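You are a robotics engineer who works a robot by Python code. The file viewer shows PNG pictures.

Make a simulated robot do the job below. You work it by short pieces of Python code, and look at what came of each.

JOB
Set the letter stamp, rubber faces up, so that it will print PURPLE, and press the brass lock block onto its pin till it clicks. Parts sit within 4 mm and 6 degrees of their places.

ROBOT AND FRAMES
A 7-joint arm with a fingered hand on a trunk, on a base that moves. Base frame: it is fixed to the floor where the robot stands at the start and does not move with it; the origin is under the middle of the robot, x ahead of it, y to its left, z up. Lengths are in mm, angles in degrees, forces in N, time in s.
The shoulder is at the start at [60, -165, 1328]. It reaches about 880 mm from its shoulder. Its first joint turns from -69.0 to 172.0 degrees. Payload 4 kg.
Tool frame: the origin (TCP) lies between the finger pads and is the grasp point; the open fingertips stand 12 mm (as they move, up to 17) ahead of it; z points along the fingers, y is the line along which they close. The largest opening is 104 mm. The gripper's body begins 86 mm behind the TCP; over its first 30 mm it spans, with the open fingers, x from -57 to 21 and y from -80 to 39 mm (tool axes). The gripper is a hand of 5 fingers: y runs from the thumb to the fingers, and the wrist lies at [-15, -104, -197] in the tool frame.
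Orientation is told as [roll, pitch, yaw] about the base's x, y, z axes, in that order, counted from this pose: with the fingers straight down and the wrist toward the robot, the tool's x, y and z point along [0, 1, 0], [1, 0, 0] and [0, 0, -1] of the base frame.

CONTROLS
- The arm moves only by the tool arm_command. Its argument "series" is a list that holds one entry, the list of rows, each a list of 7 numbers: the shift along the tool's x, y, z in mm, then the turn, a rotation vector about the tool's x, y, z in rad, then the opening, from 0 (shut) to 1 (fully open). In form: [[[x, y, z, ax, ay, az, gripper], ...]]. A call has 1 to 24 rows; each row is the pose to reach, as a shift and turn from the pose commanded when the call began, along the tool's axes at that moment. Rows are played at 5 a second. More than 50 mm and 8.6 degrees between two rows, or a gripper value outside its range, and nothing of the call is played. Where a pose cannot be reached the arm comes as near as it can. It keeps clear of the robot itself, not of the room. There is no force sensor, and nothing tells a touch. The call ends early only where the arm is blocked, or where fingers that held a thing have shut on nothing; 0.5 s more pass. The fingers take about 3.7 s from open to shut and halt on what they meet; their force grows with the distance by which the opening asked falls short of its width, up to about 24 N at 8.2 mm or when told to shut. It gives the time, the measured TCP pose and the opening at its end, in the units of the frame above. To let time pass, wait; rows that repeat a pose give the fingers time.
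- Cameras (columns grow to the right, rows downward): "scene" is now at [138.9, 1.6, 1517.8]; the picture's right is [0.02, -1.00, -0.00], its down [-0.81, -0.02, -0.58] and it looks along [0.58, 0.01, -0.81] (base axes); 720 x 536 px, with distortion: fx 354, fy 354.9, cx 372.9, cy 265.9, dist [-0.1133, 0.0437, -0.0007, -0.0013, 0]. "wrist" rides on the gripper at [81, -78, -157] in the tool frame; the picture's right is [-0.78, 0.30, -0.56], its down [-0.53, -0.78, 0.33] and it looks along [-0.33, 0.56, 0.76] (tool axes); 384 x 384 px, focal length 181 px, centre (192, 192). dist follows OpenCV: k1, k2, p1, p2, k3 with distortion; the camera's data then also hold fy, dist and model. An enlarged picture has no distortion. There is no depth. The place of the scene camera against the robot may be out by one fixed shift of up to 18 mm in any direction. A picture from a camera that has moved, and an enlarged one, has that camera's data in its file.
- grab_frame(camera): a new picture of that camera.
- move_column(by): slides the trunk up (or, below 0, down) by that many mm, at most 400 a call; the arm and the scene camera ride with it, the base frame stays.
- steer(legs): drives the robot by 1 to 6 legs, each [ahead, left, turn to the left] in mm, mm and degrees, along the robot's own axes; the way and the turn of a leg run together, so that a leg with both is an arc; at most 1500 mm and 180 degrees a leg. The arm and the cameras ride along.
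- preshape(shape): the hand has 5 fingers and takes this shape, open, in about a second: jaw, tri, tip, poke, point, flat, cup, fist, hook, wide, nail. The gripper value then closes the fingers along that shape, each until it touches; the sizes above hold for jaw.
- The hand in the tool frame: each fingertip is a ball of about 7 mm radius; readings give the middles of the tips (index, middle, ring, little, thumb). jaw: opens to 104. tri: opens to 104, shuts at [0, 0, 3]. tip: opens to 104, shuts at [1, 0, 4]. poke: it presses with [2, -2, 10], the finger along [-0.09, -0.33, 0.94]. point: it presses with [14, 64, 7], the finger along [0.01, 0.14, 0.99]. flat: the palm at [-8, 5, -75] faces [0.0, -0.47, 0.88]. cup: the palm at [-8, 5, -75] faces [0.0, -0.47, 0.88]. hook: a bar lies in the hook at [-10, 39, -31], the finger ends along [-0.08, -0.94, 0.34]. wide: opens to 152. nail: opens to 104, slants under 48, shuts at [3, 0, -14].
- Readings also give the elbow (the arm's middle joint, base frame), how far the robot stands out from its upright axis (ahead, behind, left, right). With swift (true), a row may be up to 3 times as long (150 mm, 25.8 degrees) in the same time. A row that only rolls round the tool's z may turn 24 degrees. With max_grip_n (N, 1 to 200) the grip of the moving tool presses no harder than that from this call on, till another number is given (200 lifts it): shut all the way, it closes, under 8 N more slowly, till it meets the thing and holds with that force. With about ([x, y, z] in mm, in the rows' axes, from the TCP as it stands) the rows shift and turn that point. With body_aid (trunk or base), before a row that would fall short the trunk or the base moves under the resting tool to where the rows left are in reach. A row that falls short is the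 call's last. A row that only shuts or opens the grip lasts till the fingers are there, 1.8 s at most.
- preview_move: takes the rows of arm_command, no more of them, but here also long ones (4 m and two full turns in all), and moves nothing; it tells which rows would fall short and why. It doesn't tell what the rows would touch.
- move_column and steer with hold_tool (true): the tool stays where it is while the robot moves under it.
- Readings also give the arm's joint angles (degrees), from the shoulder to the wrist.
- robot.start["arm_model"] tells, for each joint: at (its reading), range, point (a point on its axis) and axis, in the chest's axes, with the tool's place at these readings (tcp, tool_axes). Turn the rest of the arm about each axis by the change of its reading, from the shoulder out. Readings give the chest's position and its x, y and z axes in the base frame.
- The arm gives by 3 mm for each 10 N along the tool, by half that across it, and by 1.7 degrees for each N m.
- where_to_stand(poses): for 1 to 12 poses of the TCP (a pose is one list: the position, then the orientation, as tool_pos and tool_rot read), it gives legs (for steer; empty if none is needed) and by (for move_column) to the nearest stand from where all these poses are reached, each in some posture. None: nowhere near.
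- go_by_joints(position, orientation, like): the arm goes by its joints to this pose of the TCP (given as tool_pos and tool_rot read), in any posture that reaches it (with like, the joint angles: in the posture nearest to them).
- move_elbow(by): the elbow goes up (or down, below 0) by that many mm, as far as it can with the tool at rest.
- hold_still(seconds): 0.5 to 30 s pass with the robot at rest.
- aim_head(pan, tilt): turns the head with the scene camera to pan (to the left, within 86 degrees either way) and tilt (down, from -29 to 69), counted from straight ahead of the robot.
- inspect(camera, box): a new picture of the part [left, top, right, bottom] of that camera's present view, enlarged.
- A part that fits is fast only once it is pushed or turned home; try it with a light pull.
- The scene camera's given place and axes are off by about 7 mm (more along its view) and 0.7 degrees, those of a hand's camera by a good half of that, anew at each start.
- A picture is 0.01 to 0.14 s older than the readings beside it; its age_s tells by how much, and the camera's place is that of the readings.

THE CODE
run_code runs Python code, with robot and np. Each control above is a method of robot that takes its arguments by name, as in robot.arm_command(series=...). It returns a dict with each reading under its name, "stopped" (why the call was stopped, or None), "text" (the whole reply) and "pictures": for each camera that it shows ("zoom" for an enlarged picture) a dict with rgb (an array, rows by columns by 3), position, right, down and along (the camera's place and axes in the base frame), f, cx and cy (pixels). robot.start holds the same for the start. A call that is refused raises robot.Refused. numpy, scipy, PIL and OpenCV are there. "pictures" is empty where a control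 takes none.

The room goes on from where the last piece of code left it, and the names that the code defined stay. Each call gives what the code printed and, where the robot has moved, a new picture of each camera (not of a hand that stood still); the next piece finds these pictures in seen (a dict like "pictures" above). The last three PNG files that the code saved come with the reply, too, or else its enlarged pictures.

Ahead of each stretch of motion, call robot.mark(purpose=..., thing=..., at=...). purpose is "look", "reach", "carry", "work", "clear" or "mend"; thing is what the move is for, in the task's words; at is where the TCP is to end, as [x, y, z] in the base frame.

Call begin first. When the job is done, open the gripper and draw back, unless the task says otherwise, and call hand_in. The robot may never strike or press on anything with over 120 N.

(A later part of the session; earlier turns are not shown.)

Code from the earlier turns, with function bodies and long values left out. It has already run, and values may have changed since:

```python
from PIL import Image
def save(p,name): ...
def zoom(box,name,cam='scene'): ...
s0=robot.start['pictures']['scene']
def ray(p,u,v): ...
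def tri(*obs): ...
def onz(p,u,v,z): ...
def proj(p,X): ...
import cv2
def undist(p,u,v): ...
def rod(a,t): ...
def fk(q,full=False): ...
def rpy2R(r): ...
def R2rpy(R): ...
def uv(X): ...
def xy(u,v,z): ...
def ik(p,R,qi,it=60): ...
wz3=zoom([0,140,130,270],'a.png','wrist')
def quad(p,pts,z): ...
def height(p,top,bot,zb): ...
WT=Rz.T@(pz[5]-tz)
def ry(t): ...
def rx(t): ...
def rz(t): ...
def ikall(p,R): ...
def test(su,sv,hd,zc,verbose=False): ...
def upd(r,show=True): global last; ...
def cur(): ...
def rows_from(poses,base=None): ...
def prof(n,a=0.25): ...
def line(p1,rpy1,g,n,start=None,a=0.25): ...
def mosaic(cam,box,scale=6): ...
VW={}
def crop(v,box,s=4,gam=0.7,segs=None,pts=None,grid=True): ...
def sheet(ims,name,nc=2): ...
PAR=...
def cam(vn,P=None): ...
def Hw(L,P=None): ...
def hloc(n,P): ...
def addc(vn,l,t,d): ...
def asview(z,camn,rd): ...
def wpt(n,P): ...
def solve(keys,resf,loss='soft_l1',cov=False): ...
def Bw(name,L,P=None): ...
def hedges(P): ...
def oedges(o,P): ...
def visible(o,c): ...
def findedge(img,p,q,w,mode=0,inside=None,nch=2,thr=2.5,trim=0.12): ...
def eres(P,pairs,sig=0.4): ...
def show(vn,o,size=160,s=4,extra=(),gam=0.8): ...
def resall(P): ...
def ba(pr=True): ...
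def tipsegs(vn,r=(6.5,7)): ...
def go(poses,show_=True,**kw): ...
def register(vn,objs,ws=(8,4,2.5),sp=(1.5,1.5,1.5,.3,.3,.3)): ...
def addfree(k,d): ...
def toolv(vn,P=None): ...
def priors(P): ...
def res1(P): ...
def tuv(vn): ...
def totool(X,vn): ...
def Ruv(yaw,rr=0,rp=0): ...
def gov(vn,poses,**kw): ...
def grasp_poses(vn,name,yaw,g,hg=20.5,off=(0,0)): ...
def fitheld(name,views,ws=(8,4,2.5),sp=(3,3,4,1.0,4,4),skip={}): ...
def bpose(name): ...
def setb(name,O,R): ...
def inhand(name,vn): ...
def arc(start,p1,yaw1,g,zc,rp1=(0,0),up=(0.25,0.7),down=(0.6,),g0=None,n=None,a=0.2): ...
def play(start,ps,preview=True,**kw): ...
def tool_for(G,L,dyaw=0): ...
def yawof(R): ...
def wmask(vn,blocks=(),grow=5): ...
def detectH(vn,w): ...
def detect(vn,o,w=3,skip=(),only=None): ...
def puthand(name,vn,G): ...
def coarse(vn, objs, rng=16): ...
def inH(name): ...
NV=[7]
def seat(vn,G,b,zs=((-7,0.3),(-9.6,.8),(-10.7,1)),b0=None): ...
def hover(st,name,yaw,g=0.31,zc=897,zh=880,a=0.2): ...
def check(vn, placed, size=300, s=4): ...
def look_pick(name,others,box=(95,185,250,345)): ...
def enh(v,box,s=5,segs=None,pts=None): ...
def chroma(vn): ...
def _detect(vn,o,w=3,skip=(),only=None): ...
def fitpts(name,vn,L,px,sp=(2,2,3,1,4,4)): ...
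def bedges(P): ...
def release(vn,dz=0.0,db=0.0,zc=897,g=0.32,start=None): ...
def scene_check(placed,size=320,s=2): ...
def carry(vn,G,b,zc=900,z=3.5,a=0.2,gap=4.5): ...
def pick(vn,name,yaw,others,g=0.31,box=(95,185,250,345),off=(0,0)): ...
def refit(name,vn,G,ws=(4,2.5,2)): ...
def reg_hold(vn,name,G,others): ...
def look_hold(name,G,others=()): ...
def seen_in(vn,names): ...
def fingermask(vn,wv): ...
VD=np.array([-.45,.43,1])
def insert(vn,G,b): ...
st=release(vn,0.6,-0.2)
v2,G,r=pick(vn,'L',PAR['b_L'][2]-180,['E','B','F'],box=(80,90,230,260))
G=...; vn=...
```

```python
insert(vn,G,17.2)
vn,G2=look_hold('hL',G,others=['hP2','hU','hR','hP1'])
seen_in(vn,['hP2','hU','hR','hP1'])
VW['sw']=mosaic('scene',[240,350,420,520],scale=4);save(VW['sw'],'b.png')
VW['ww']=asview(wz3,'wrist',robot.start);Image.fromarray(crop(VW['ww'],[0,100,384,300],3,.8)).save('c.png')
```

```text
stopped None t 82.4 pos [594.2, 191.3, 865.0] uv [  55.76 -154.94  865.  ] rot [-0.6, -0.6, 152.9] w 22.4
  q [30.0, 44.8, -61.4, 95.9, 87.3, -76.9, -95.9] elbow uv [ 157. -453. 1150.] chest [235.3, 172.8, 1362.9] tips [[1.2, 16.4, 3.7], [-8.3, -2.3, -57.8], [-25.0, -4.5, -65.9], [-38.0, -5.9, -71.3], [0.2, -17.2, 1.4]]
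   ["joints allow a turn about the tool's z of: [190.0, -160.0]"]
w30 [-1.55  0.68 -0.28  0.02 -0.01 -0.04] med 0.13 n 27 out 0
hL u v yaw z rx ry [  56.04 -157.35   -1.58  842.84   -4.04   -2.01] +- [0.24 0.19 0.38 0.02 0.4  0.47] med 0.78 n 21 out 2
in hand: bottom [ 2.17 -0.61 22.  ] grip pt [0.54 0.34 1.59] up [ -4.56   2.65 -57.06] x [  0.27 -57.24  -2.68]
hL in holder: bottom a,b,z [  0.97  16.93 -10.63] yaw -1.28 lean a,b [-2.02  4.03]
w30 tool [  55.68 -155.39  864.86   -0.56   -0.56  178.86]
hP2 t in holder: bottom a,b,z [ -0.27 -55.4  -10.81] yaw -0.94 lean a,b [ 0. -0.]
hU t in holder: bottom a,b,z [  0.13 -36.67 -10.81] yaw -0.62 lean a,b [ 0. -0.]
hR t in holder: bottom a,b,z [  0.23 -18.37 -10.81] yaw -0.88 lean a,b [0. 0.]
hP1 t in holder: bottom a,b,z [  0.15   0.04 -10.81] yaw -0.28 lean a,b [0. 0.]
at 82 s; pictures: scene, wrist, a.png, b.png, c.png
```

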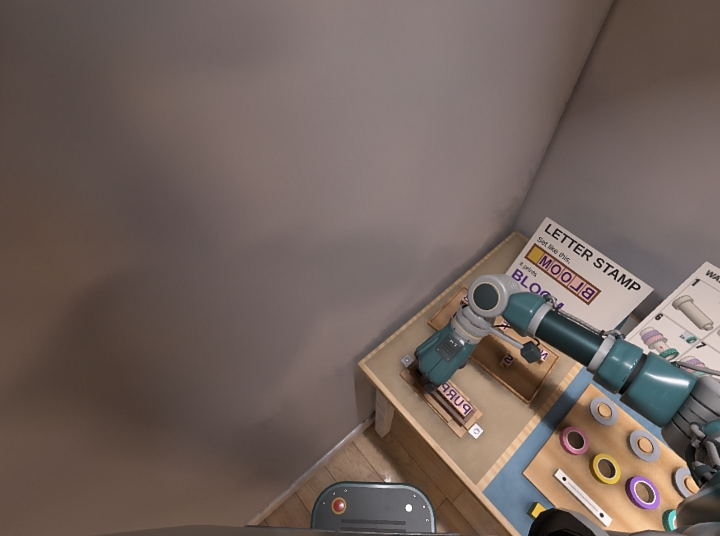

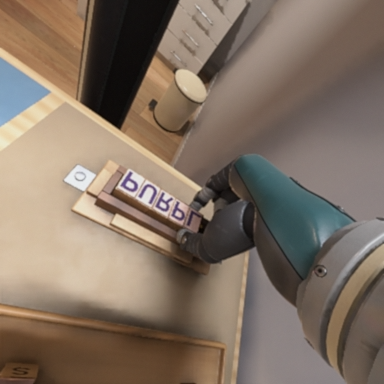

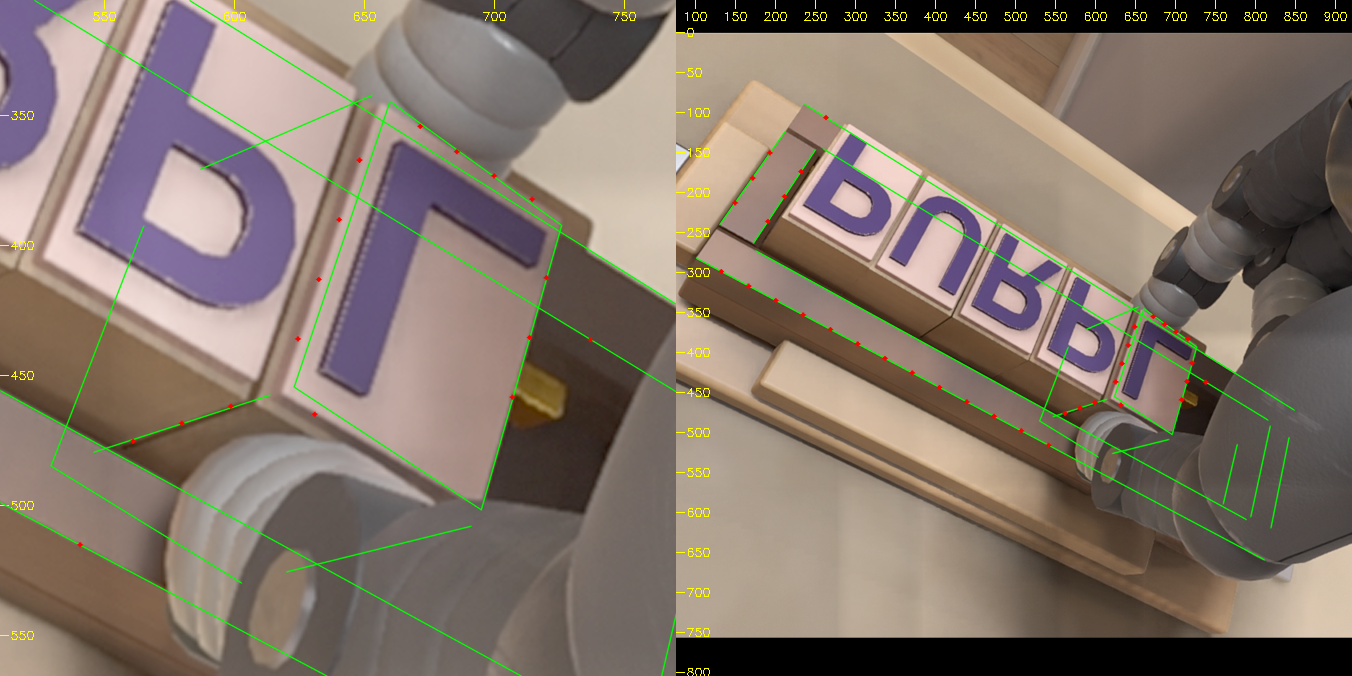

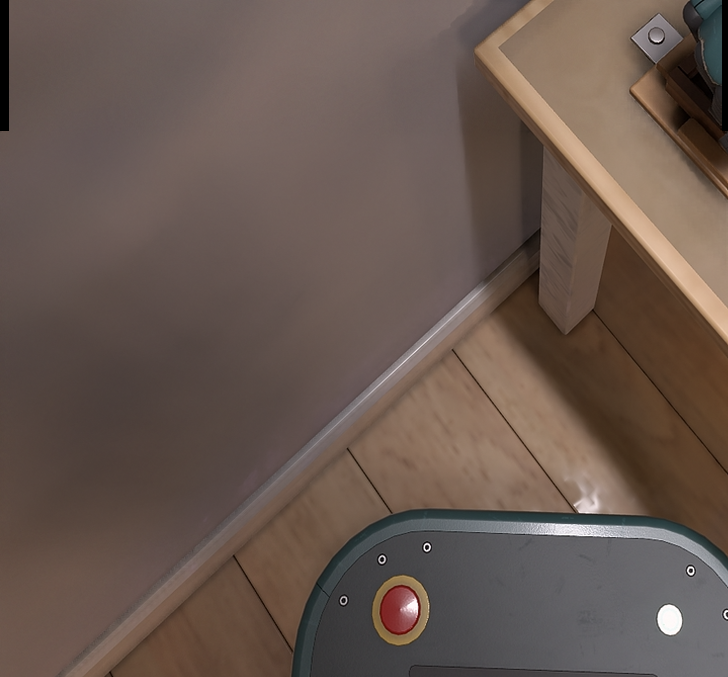

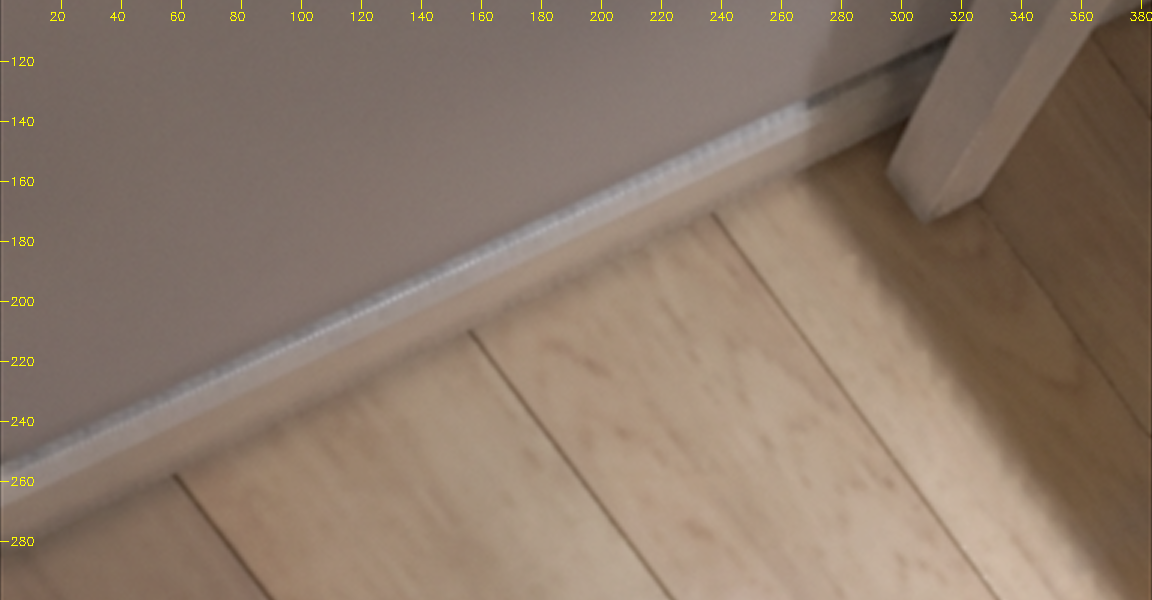

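```python
c=cam('sw');print([uv(onz(c,*p,0)).round() for p in [(453,350),(347,449),(234,556)]],'corner',uv(onz(c,476,48,823)))
for z in (50,70,90): print(z,[uv(onz(c,*p,z)).round() for p in [(482,281),(62,675)]],[uv(onz(cam('ww'),*p,z)).round() for p in [(268,132.5),(2,254)]])
print([uv(onz(cam('ww'),*p,0)).round() for p in [(58,258),(156,210),(237,171)]])
VW['sx']=mosaic('scene',[420,265,540,390]);save(VW['sx'],'a.png')
t,R=toolv(vn);c=cam('sx')
sg=[]
for k in (-40,0,45):
    a=np.linspace(0,2*np.pi,33);Cc=WT+k*np.array([0,-.6,-.8]);P=Cc+40*(np.cos(a)[:,None]*[1,0,0]+np.sin(a)[:,None]*[0,.8,-.6]);p=proj(c,t+P@R.T);sg+=[(p[i],p[i+1]) for i in range(32)]
Image.fromarray(crop(VW['sx'],[0,0,720,740],1.4,1,sg)).save('a.png')
# room corner line from two head positions
def sray(p,u,v):
    q=dict(p);q.update(cam='scene');VW['tmp']=q;return ray(cam('tmp'),*undist(p,u,v))
o1,d1=sray(s0,344,80);sn=robot.grab_frame(camera='scene')['pictures']['scene'];o2,d2=sray(sn,570,104)
k=np.linalg.solve(np.stack([d1[:2],-d2[:2]],1),(o2-o1)[:2]);print(uv(o1+k[0]*d1))
```

```text
[array([-86.,  -6.,   0.]), array([-228.,   -5.,    0.]), array([-368.,   -5.,    0.])] corner [-26.67 -13.3  823.  ]
50 [array([-24.,  18.,  50.]), array([-532.,   16.,   50.])] [array([-17.,  25.,  50.]), array([-415.,   26.,   50.])]
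70 [array([-26.,  15.,  70.]), array([-527.,   13.,   70.])] [array([-23.,  20.,  70.]), array([-414.,   21.,   70.])]
90 [array([-28.,  11.,  90.]), array([-523.,   10.,   90.])] [array([-29.,  14.,  90.]), array([-413.,   15.,   90.])]
[array([-371.,   -3.,    0.]), array([-230.,   -2.,    0.]), array([-90.,  -3.,   0.])]
[ 538.33   -7.13 1041.04]
at 82 s; pictures: a.png
```

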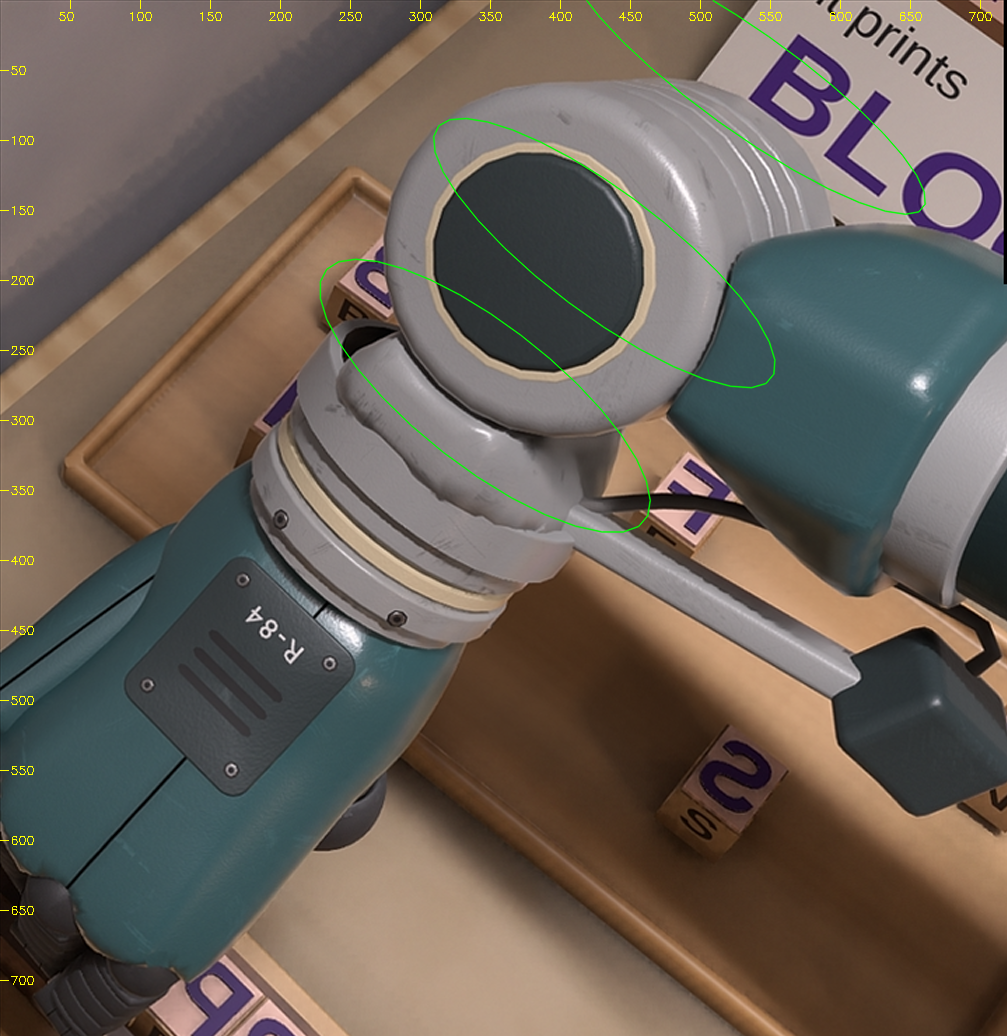

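```python
st=release(vn,0.2,0)
if st:
    THING='letter E'
    if hover(st,'E',PAR['b_E'][2]-1):
        im=scene_check({'hP2':-55,'hU':-36.7,'hR':-18.5,'hP1':-0.1,'hL':18.2},320,3)
        Image.fromarray(crop(VW['s%d'%(NV[0]-1)],[190,90,550,450],3,.9)).save('b.png')
        vn=look_pick('E',['F','S'],box=(40,130,230,310))
        sheet([show(vn,'E',640,1,['F','S'])],'a.png',1)
```

```text
stopped None t 84.7 pos [593.3, 190.3, 896.7] uv [  55.39 -156.23  896.7 ] rot [-0.6, -0.5, 152.9] w 34.5
  q [31.3, 46.9, -60.1, 100.8, 88.5, -78.9, -92.3] elbow uv [ 162. -462. 1160.] chest [235.3, 172.8, 1362.9] tips [[0.5, 23.9, 3.5], [-9.0, -4.4, -48.3], [-25.1, -8.0, -57.5], [-35.9, -9.3, -62.2], [-0.6, -24.3, 2.2]]
   ["joints allow a turn about the tool's z of: [220.0, -160.0]"]
6
stopped None t 86.4 pos [755.2, 191.2, 878.3] uv [200.51 -84.45 878.3 ] rot [0.3, 0.2, 159.6] w 32.3
  q [48.0, 31.5, -61.3, 58.4, 90.2, -93.1, -119.8] elbow uv [ 175. -341. 1172.] chest [237.1, 172.9, 1364.2] tips [[-0.2, 22.9, 3.8], [-9.4, -4.2, -47.2], [-25.1, -6.5, -56.1], [-37.1, -8.1, -61.8], [0.0, -24.4, 3.5]]
   ["joints allow a turn about the tool's z of: [270.0, -70.0]"]
s31 [-0.11  0.31  0.03  0.11  0.03 -0.06] med 0.13 n 66 out 0
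hP2 in holder: bottom a,b,z [  0.37 -55.   -10.81] yaw -0.06 lean a,b [ 0. -0.]
hU in holder: bottom a,b,z [  0.38 -36.55 -10.81] yaw 0.05 lean a,b [0. 0.]
hR in holder: bottom a,b,z [  0.38 -18.43 -10.81] yaw -0.2 lean a,b [0. 0.]
hP1 in holder: bottom a,b,z [  0.36  -0.11 -10.81] yaw -0.1 lean a,b [0. 0.]
hL in holder: bottom a,b,z [  0.38  18.22 -10.81] yaw -0.16 lean a,b [ 0. -0.]
w32 [ 1.78  0.28 -1.73  0.02  0.39  0.33] med 0.87 n 48 out 7
w32 tool [199.5  -86.04 875.78   0.44  -0.24 185.94] grip point in tool [-1.64 -1.02 28.58]
at 86 s; pictures: scene, wrist, b.png, a.png
```

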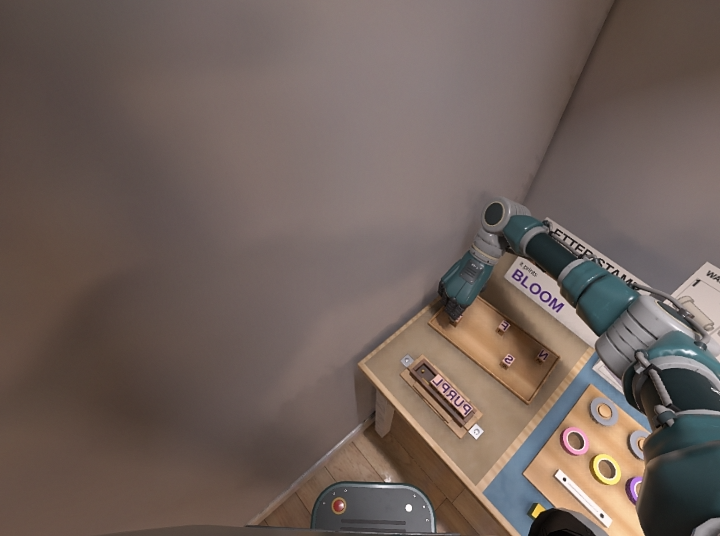

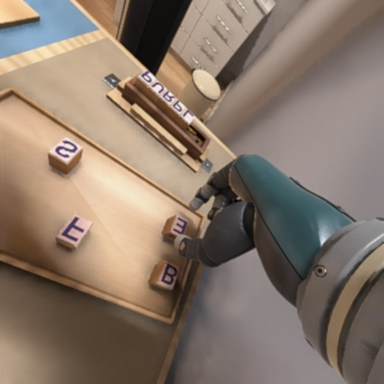

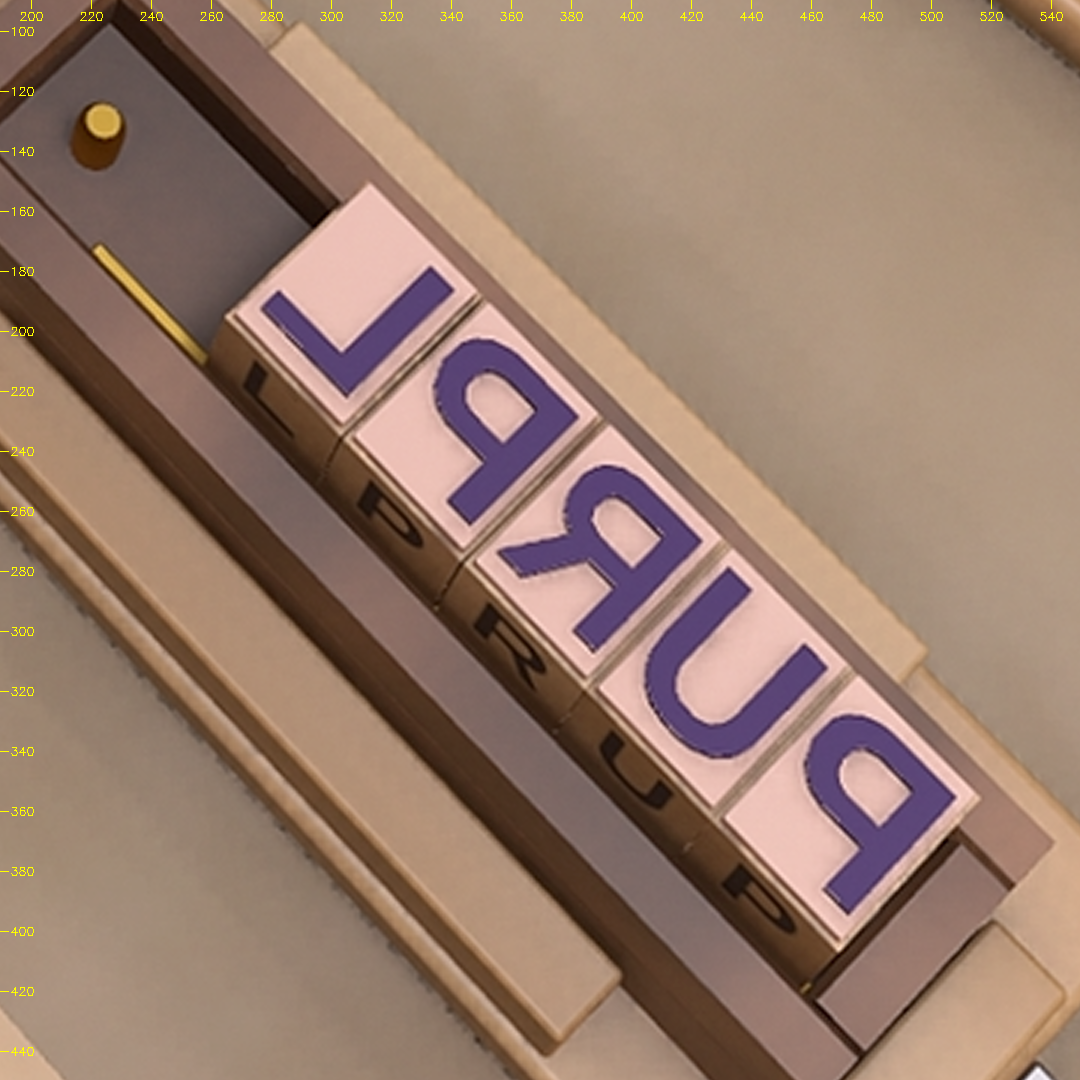

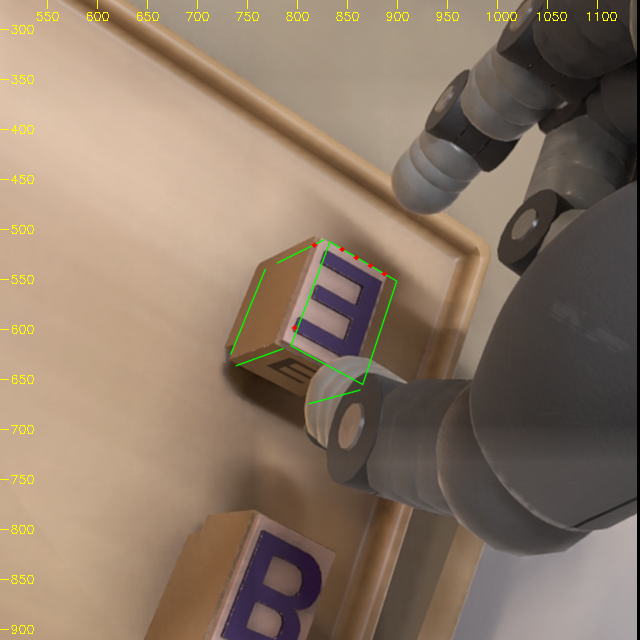

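```python
wmask(vn,grow=10);coarse(vn,['F','S','B'],22);register(vn,['F','S','B'],(6,4,2.5,2),sp=(1.2,1.2,.8,.15,.15,.15));print(tuv(vn))
print(PAR['b_E']);PAR['b_t']=PAR['b_E'].copy();fingermask(vn,vn)
for w in (8,4,2.5,2):
    detect(vn,'t',w);s,sd=solve(['b_t'],lambda P:np.concatenate(eres(P,[(vn,'t')])),loss='soft_l1' if w>4 else 'cauchy')
print(PAR['b_t'],np.median(np.abs(s.fun)))
sheet([show(vn,o,260,2.5) for o in('t','F','S','B')],'a.png')
```

```text
w32 [ 2.45  0.53 -1.32 -0.13  0.47  0.12] med 0.64 n 53 out 5
[200.24 -85.67 875.99   0.61  -0.26 185.73]
[200.25 -84.53 186.54]
[201.12 -86.24 186.01] 0.33180002663525165
at 86 s; pictures: a.png
```

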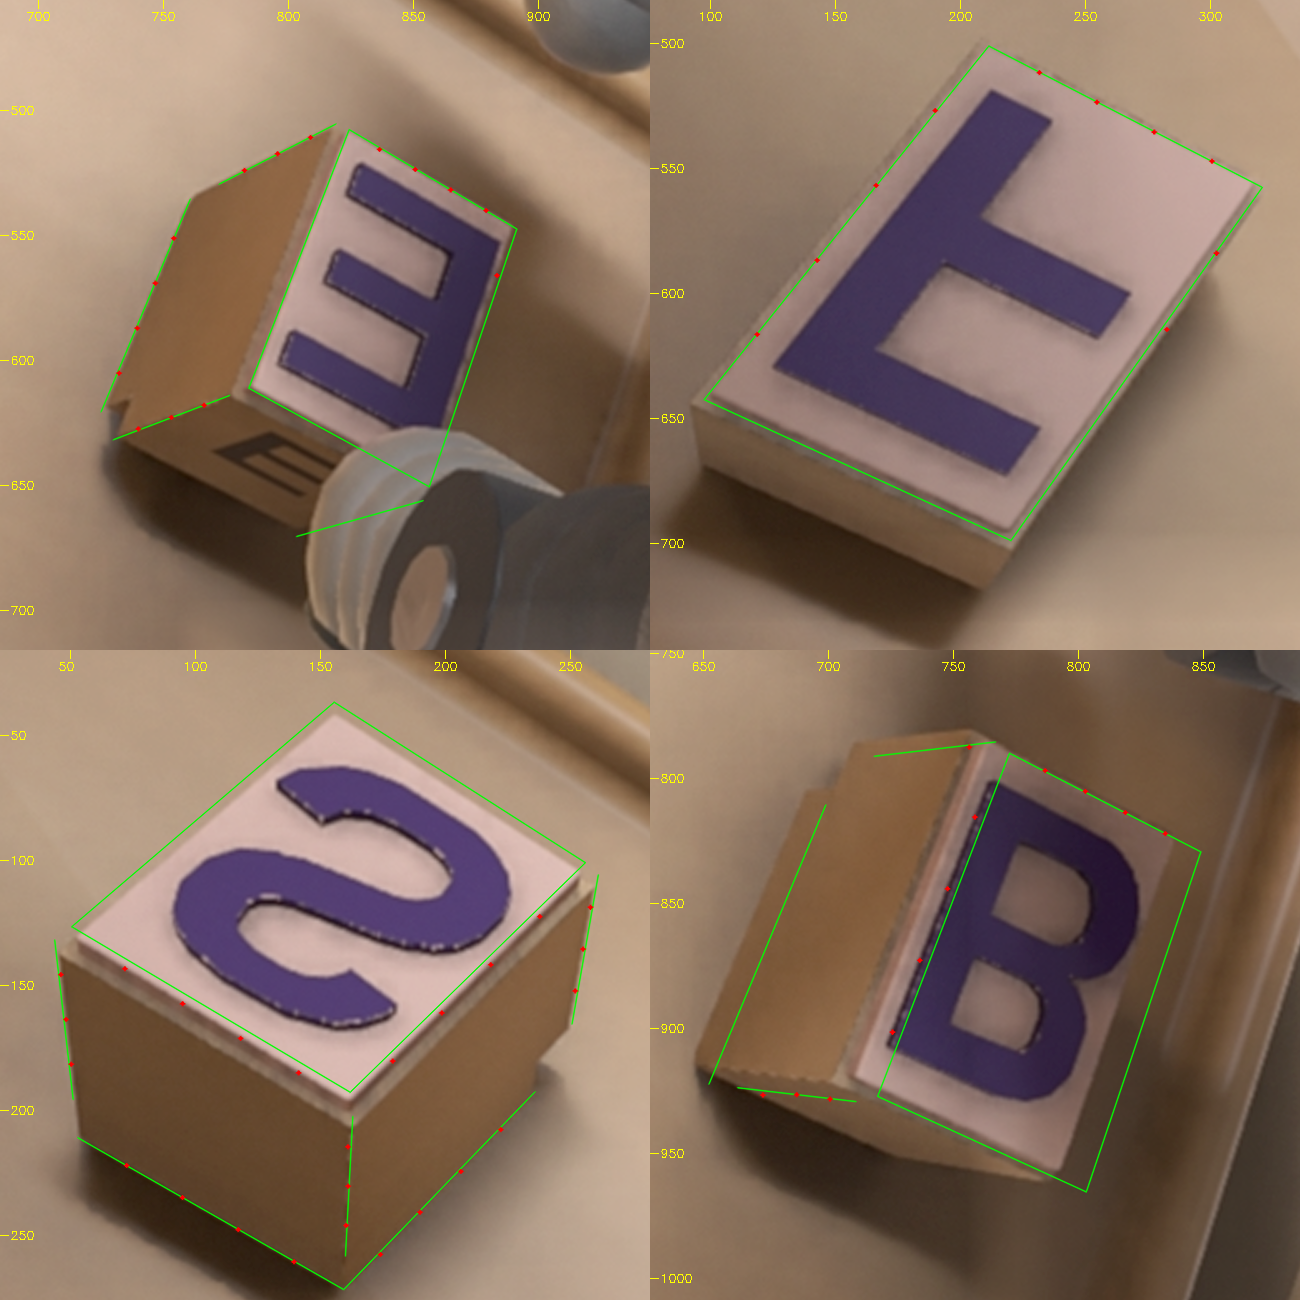

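```python
def coarse(vn,objs,rng=16,dzs=(-2,-1,0,1,2)):
    im=cv2.GaussianBlur(VW[vn]['rgb'].astype(np.float32),(0,0),1.2)
    gx=cv2.Sobel(im,-1,1,0)/8;gy=cv2.Sobel(im,-1,0,1)/8;mk=VW[vn].get('mask');res=[]
    for dz in (dzs if VW[vn]['cam']=='wrist' else (0,)):
        PAR['v_'+vn]=np.array([0,0,dz,0,0,0.]);c=cam(vn);P=[];N=[];D=[]
        for o in objs:
            E3=oedges(o,PAR);E=proj(c,E3)
            for i in ([0,1,3,4,6,7,9,10] if o=='H' else visible(o,c)):
                t=E[i,1]-E[i,0];L=np.linalg.norm(t)
                for a in np.linspace(.05,.95,int(min(L/3,50))+2):
                    p=E[i,0]+a*t
                    if not(rng<p[0]<im.shape[1]-rng-1 and rng<p[1]<im.shape[0]-rng-1): continue
                    if mk is not None and mk[int(p[1]),int(p[0])]: continue
                    P.append(p);N.append([-t[1]/L,t[0]/L]);D.append((E3[i,0]+a*(E3[i,1]-E3[i,0])-c['position'])@c['along'])
        P=np.array(P);N=np.array(N);D=np.array(D);k=D.min()/D;best=(-1,0,0)
        for dx in range(-rng,rng+1):
            for dy in range(-rng,rng+1):
                x=np.round(P[:,0]+dx*k).astype(int);y=np.round(P[:,1]+dy*k).astype(int)
                g=gx[y,x]*N[:,:1]+gy[y,x]*N[:,1:]
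                best=max(best,(np.sqrt(np.linalg.norm(g,axis=1)).mean(),dx,dy))
        res.append((best[0]*(1-0.004*dz*dz),PAR['v_'+vn][:3]-(c['right']*best[1]+c['down']*best[2])*D.min()/c['f']))
    PAR['v_'+vn]=np.r_[max(res,key=lambda r:r[0])[1],0,0,0]
wmask(vn,grow=10);coarse(vn,['F','S','B'],22);print(PAR['v_'+vn]);register(vn,['F','S','B'],(3,2.5,2),sp=(1.2,1.2,.8,.15,.15,.15));print(tuv(vn))
print(PAR['b_E']);PAR['b_t']=PAR['b_E'].copy();fingermask(vn,vn)
for w in (5,4,2.5,2):
    detect(vn,'t',w);s,sd=solve(['b_t'],lambda P:np.concatenate(eres(P,[(vn,'t')])),loss='soft_l1' if w>4 else 'cauchy')
print(PAR['b_t'],np.median(np.abs(s.fun)))
sheet([show(vn,o,260,2.5) for o in('t','F','S','B')],'a.png')
```

```text
[ 1.37 -0.12  1.2   0.    0.    0.  ]
w32 [ 1.92  0.84  2.36 -0.18  0.01  0.08] med 0.71 n 72 out 7
[200.89 -85.12 879.18   0.5    0.18 185.7 ]
[200.25 -84.53 186.54]
[200.31 -84.54 186.9 ] 0.3057697190609332
at 86 s; pictures: a.png
```

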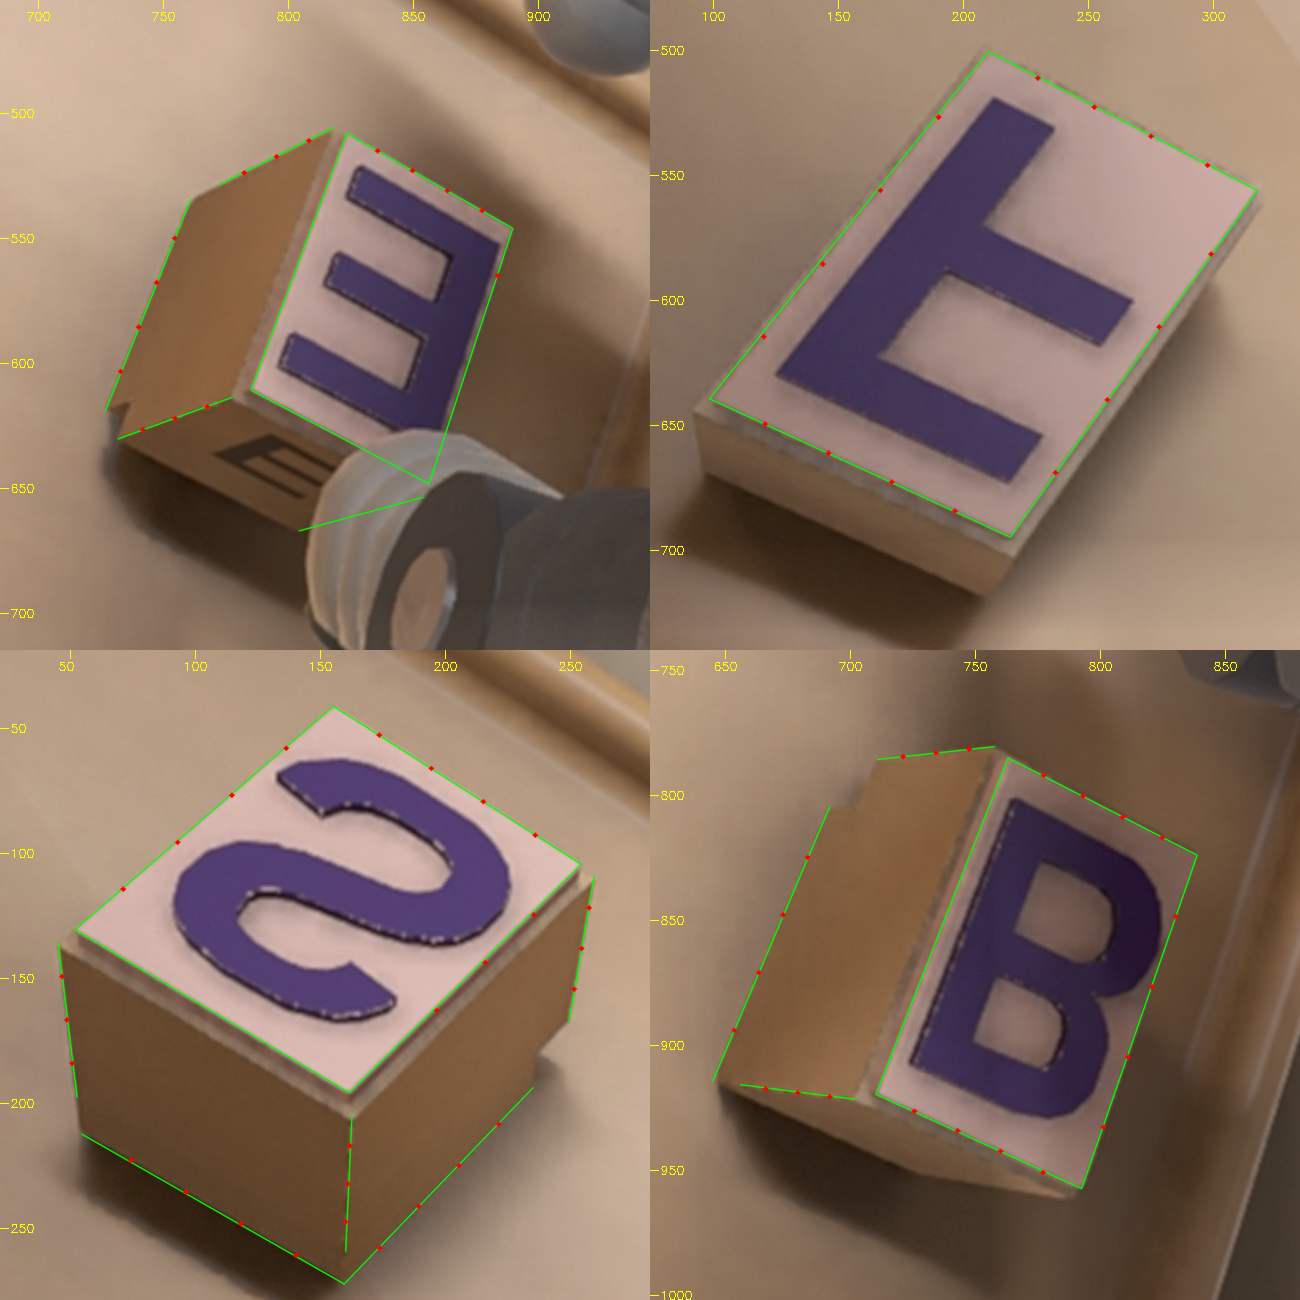

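```python
v2,G,r=pick(vn,'E',PAR['b_E'][2]-0.5,['F','S','B'],box=(25,120,230,310))
if r and 18<r['grip_width']<23.5 and np.linalg.norm(G[0]-[0,0,23])<2.5:
    G=(G[0]-0.6*VD,G[1]);b=36.4;zc=900
    p1,R1=tool_for(G,[0,b+4,3.5]);y1,rp=yawof(R1);t,R=toolv(v2);y0,rp0=yawof(R)
    robot.mark(purpose='carry',thing=THING,at=[float(x) for x in tool_for(G,[0,b,-10.8])[0]])
    ps=[(np.r_[t[:2]+(p1-t)[:2]*k,t[2]+(zc-t[2])*kz],Ruv(y0-dy,*rp0),0.0) for k,kz,dy in ((0,.15,0),(0,.45,3),(.01,.75,11),(.06,.95,19.3),(.14,1,27))]
    if play((t,R),ps):
        st=ps[-1][:2];ps=arc(st,p1,y1,0.0,zc,rp,up=(),down=(),a=0.12,n=22);ps[-1]=(np.r_[p1[:2],zc-5],R1,0.0);ps+=[(p1+[0,0,5],R1,0.0),(p1,R1,0.0)]
        if play(st,ps):
            vn,G=look_hold('hE',G,others=['hP2','hU','hR','hP1','hL'])
```

```text
stopped None t 88.9 pos [754.5, 192.6, 849.7] uv [199.27 -83.5  849.7 ] rot [-0.5, 0.0, 160.1] w 19.6
  q [46.9, 28.9, -61.6, 52.7, 89.1, -91.0, -124.5] elbow uv [ 162. -331. 1161.] chest [237.0, 172.9, 1364.2] tips [[0.5, 14.3, 3.9], [-8.3, -3.3, -52.3], [-25.0, -6.7, -60.3], [-36.2, -7.2, -65.8], [-0.2, -19.1, 2.8]]
   ["joints allow a turn about the tool's z of: [330.0, -70.0]"]
w33 [ 0.11  1.    0.84 -0.17 -0.09  0.05] med 0.72 n 68 out 3
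[200.25 -84.53 186.54]
hE u v yaw z rx ry [ 200.93  -84.68 -173.52  827.28    1.23   -0.4 ] +- [0.23 0.05 0.33 0.02 0.15 0.69] med 0.37 n 23 out 3
in hand: bottom [-0.06 -1.19 22.93] grip pt [ 0.3  -1.07  2.43] up [  0.98   0.33 -57.29] x [ 0.32 57.3   0.34]
w33 tool [199.69 -84.95 850.2   -0.2    0.2  186.14]
stopped None t 90.3 pos [732.1, 193.8, 900.3] uv [178.61 -92.24 900.3 ] rot [-0.4, -0.1, 132.9] w 18.6
  q [39.6, 41.8, -55.0, 77.1, 93.8, -78.3, -92.6] elbow uv [ 176. -411. 1166.] chest [235.6, 172.4, 1364.8] tips [[1.0, 14.6, 3.9], [-7.4, -2.3, -58.9], [-24.9, -5.0, -65.7], [-36.7, -4.7, -71.0], [-0.2, -19.1, 2.8]]
   ["joints allow a turn about the tool's z of: [220.0, -110.0]"]
stopped None t 95.4 pos [603.6, 210.2, 881.1] uv [  55.93 -133.83  881.1 ] rot [1.4, -0.1, -26.7] w 18.4
  q [-10.8, 10.5, -33.0, 116.8, -34.0, -94.2, 77.7] elbow uv [ -96. -468. 1032.] chest [232.8, 175.4, 1362.9] tips [[1.0, 14.6, 3.9], [-7.4, -2.3, -58.9], [-24.9, -5.0, -65.7], [-36.7, -4.7, -71.0], [0.9, -17.7, 3.7]]
   ["joints allow a turn about the tool's z of: [50.0, -340.0]"]
w34 [-0.98 -1.06  0.32 -0.06  0.02 -0.13] med 0.42 n 32 out 0
hE u v yaw z rx ry [  54.21 -132.91   -0.73  858.36    1.79    0.22] +- [0.18 0.05 0.24 0.02 0.14 0.57] med 0.39 n 22 out 0
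in hand: bottom [ 0.91 -1.34 22.34] grip pt [ 0.74 -1.22  1.84] up [ -0.45   0.34 -57.3 ] x [ 0.02 57.3   0.34]
hE in holder: bottom a,b,z [-0.92 41.37  4.9 ] yaw -0.57 lean a,b [ 0.23 -1.79]
w34 tool [  55.49 -134.35  880.67    1.33   -0.09   -0.75]
at 95 s; pictures: scene, wrist, b.png, a.png
```

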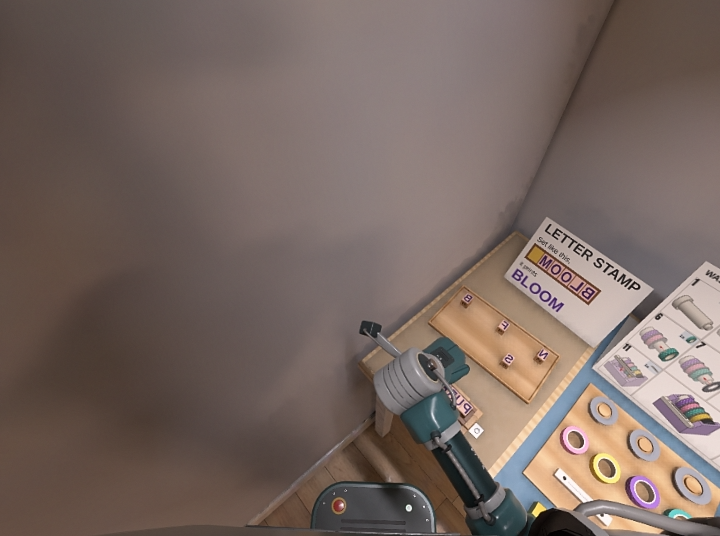

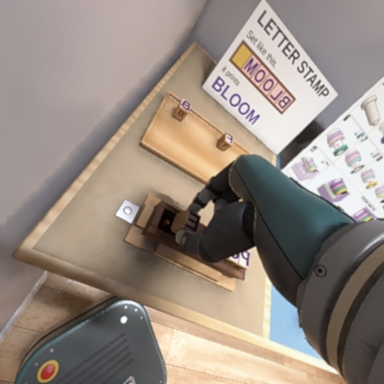

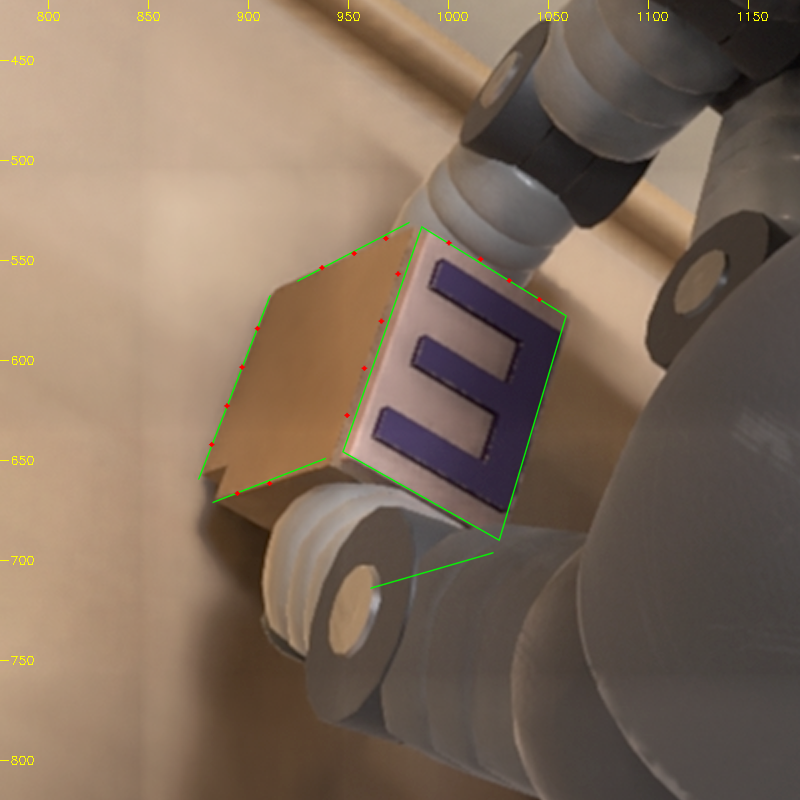

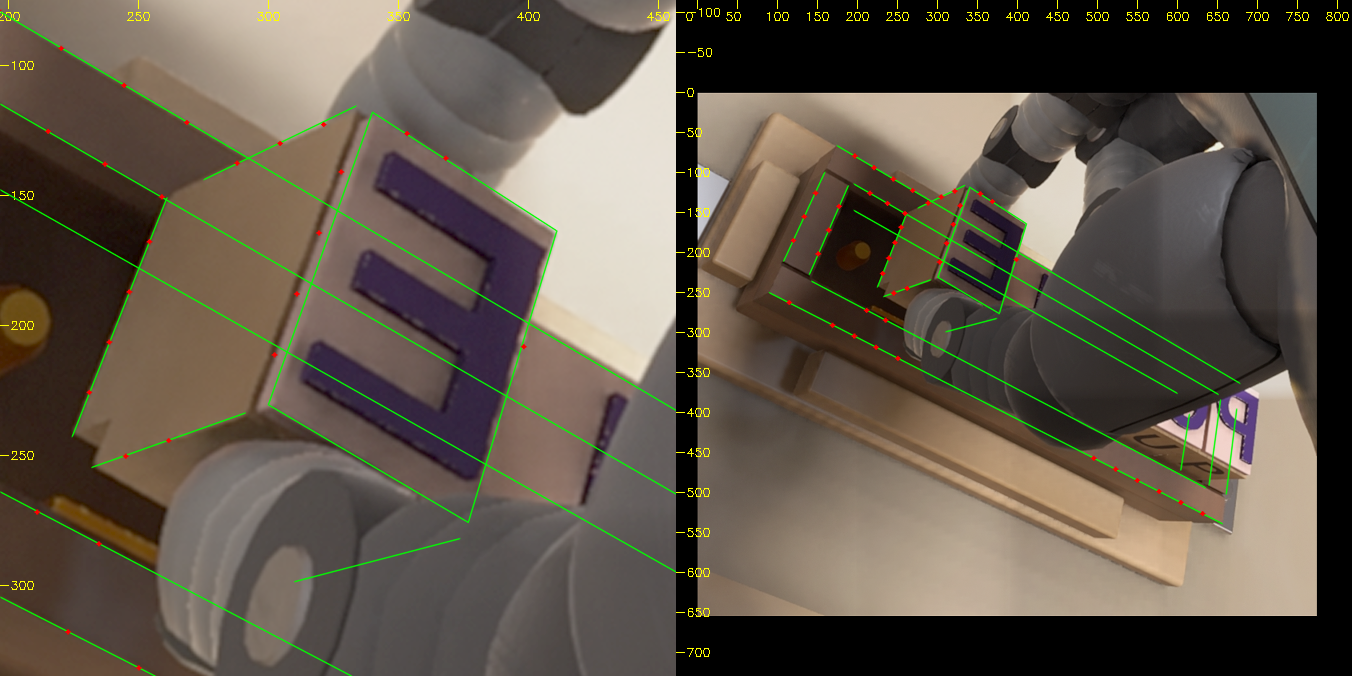

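```python
insert(vn,G,35.9)
vn,G2=look_hold('hE',G,others=['hP2','hU','hR','hP1','hL'])
# the brass block, from earlier pictures
sheet([crop(VW['s1'],[790,830,950,990]),crop(VW['s2'],[780,1150,940,1310])],'b.png')
```

```text
stopped None t 97.1 pos [603.1, 206.3, 865.2] uv [  57.19 -137.55  865.2 ] rot [-0.4, -0.5, -26.2] w 18.4
  q [-9.9, 12.2, -34.8, 114.2, -33.4, -94.1, 79.7] elbow uv [ -85. -467. 1031.] chest [233.1, 175.3, 1363.0] tips [[1.0, 14.6, 3.9], [-7.4, -2.3, -58.9], [-24.9, -5.0, -65.7], [-36.7, -4.7, -71.0], [0.9, -17.7, 3.7]]
   ["joints allow a turn about the tool's z of: [50.0, -330.0]"]
w35 [-1.31  0.39  0.28 -0.07  0.04  0.07] med 0.46 n 29 out 0
hE u v yaw z rx ry [  54.76 -137.7    -0.3   843.4    -0.49    0.09] +- [0.18 0.05 0.21 0.02 0.13 0.52] med 0.25 n 24 out 0
in hand: bottom [ 0.61 -1.3  22.34] grip pt [ 0.66 -1.06  1.84] up [  0.14   0.69 -57.3 ] x [-0.18 57.3   0.69]
hE in holder: bottom a,b,z [ -0.35  36.58 -10.06] yaw -0.15 lean a,b [0.09 0.49]
w35 tool [  55.84 -138.17  865.76   -0.35   -0.6    -0.12]
at 97 s; pictures: scene, wrist, a.png, b.png
```

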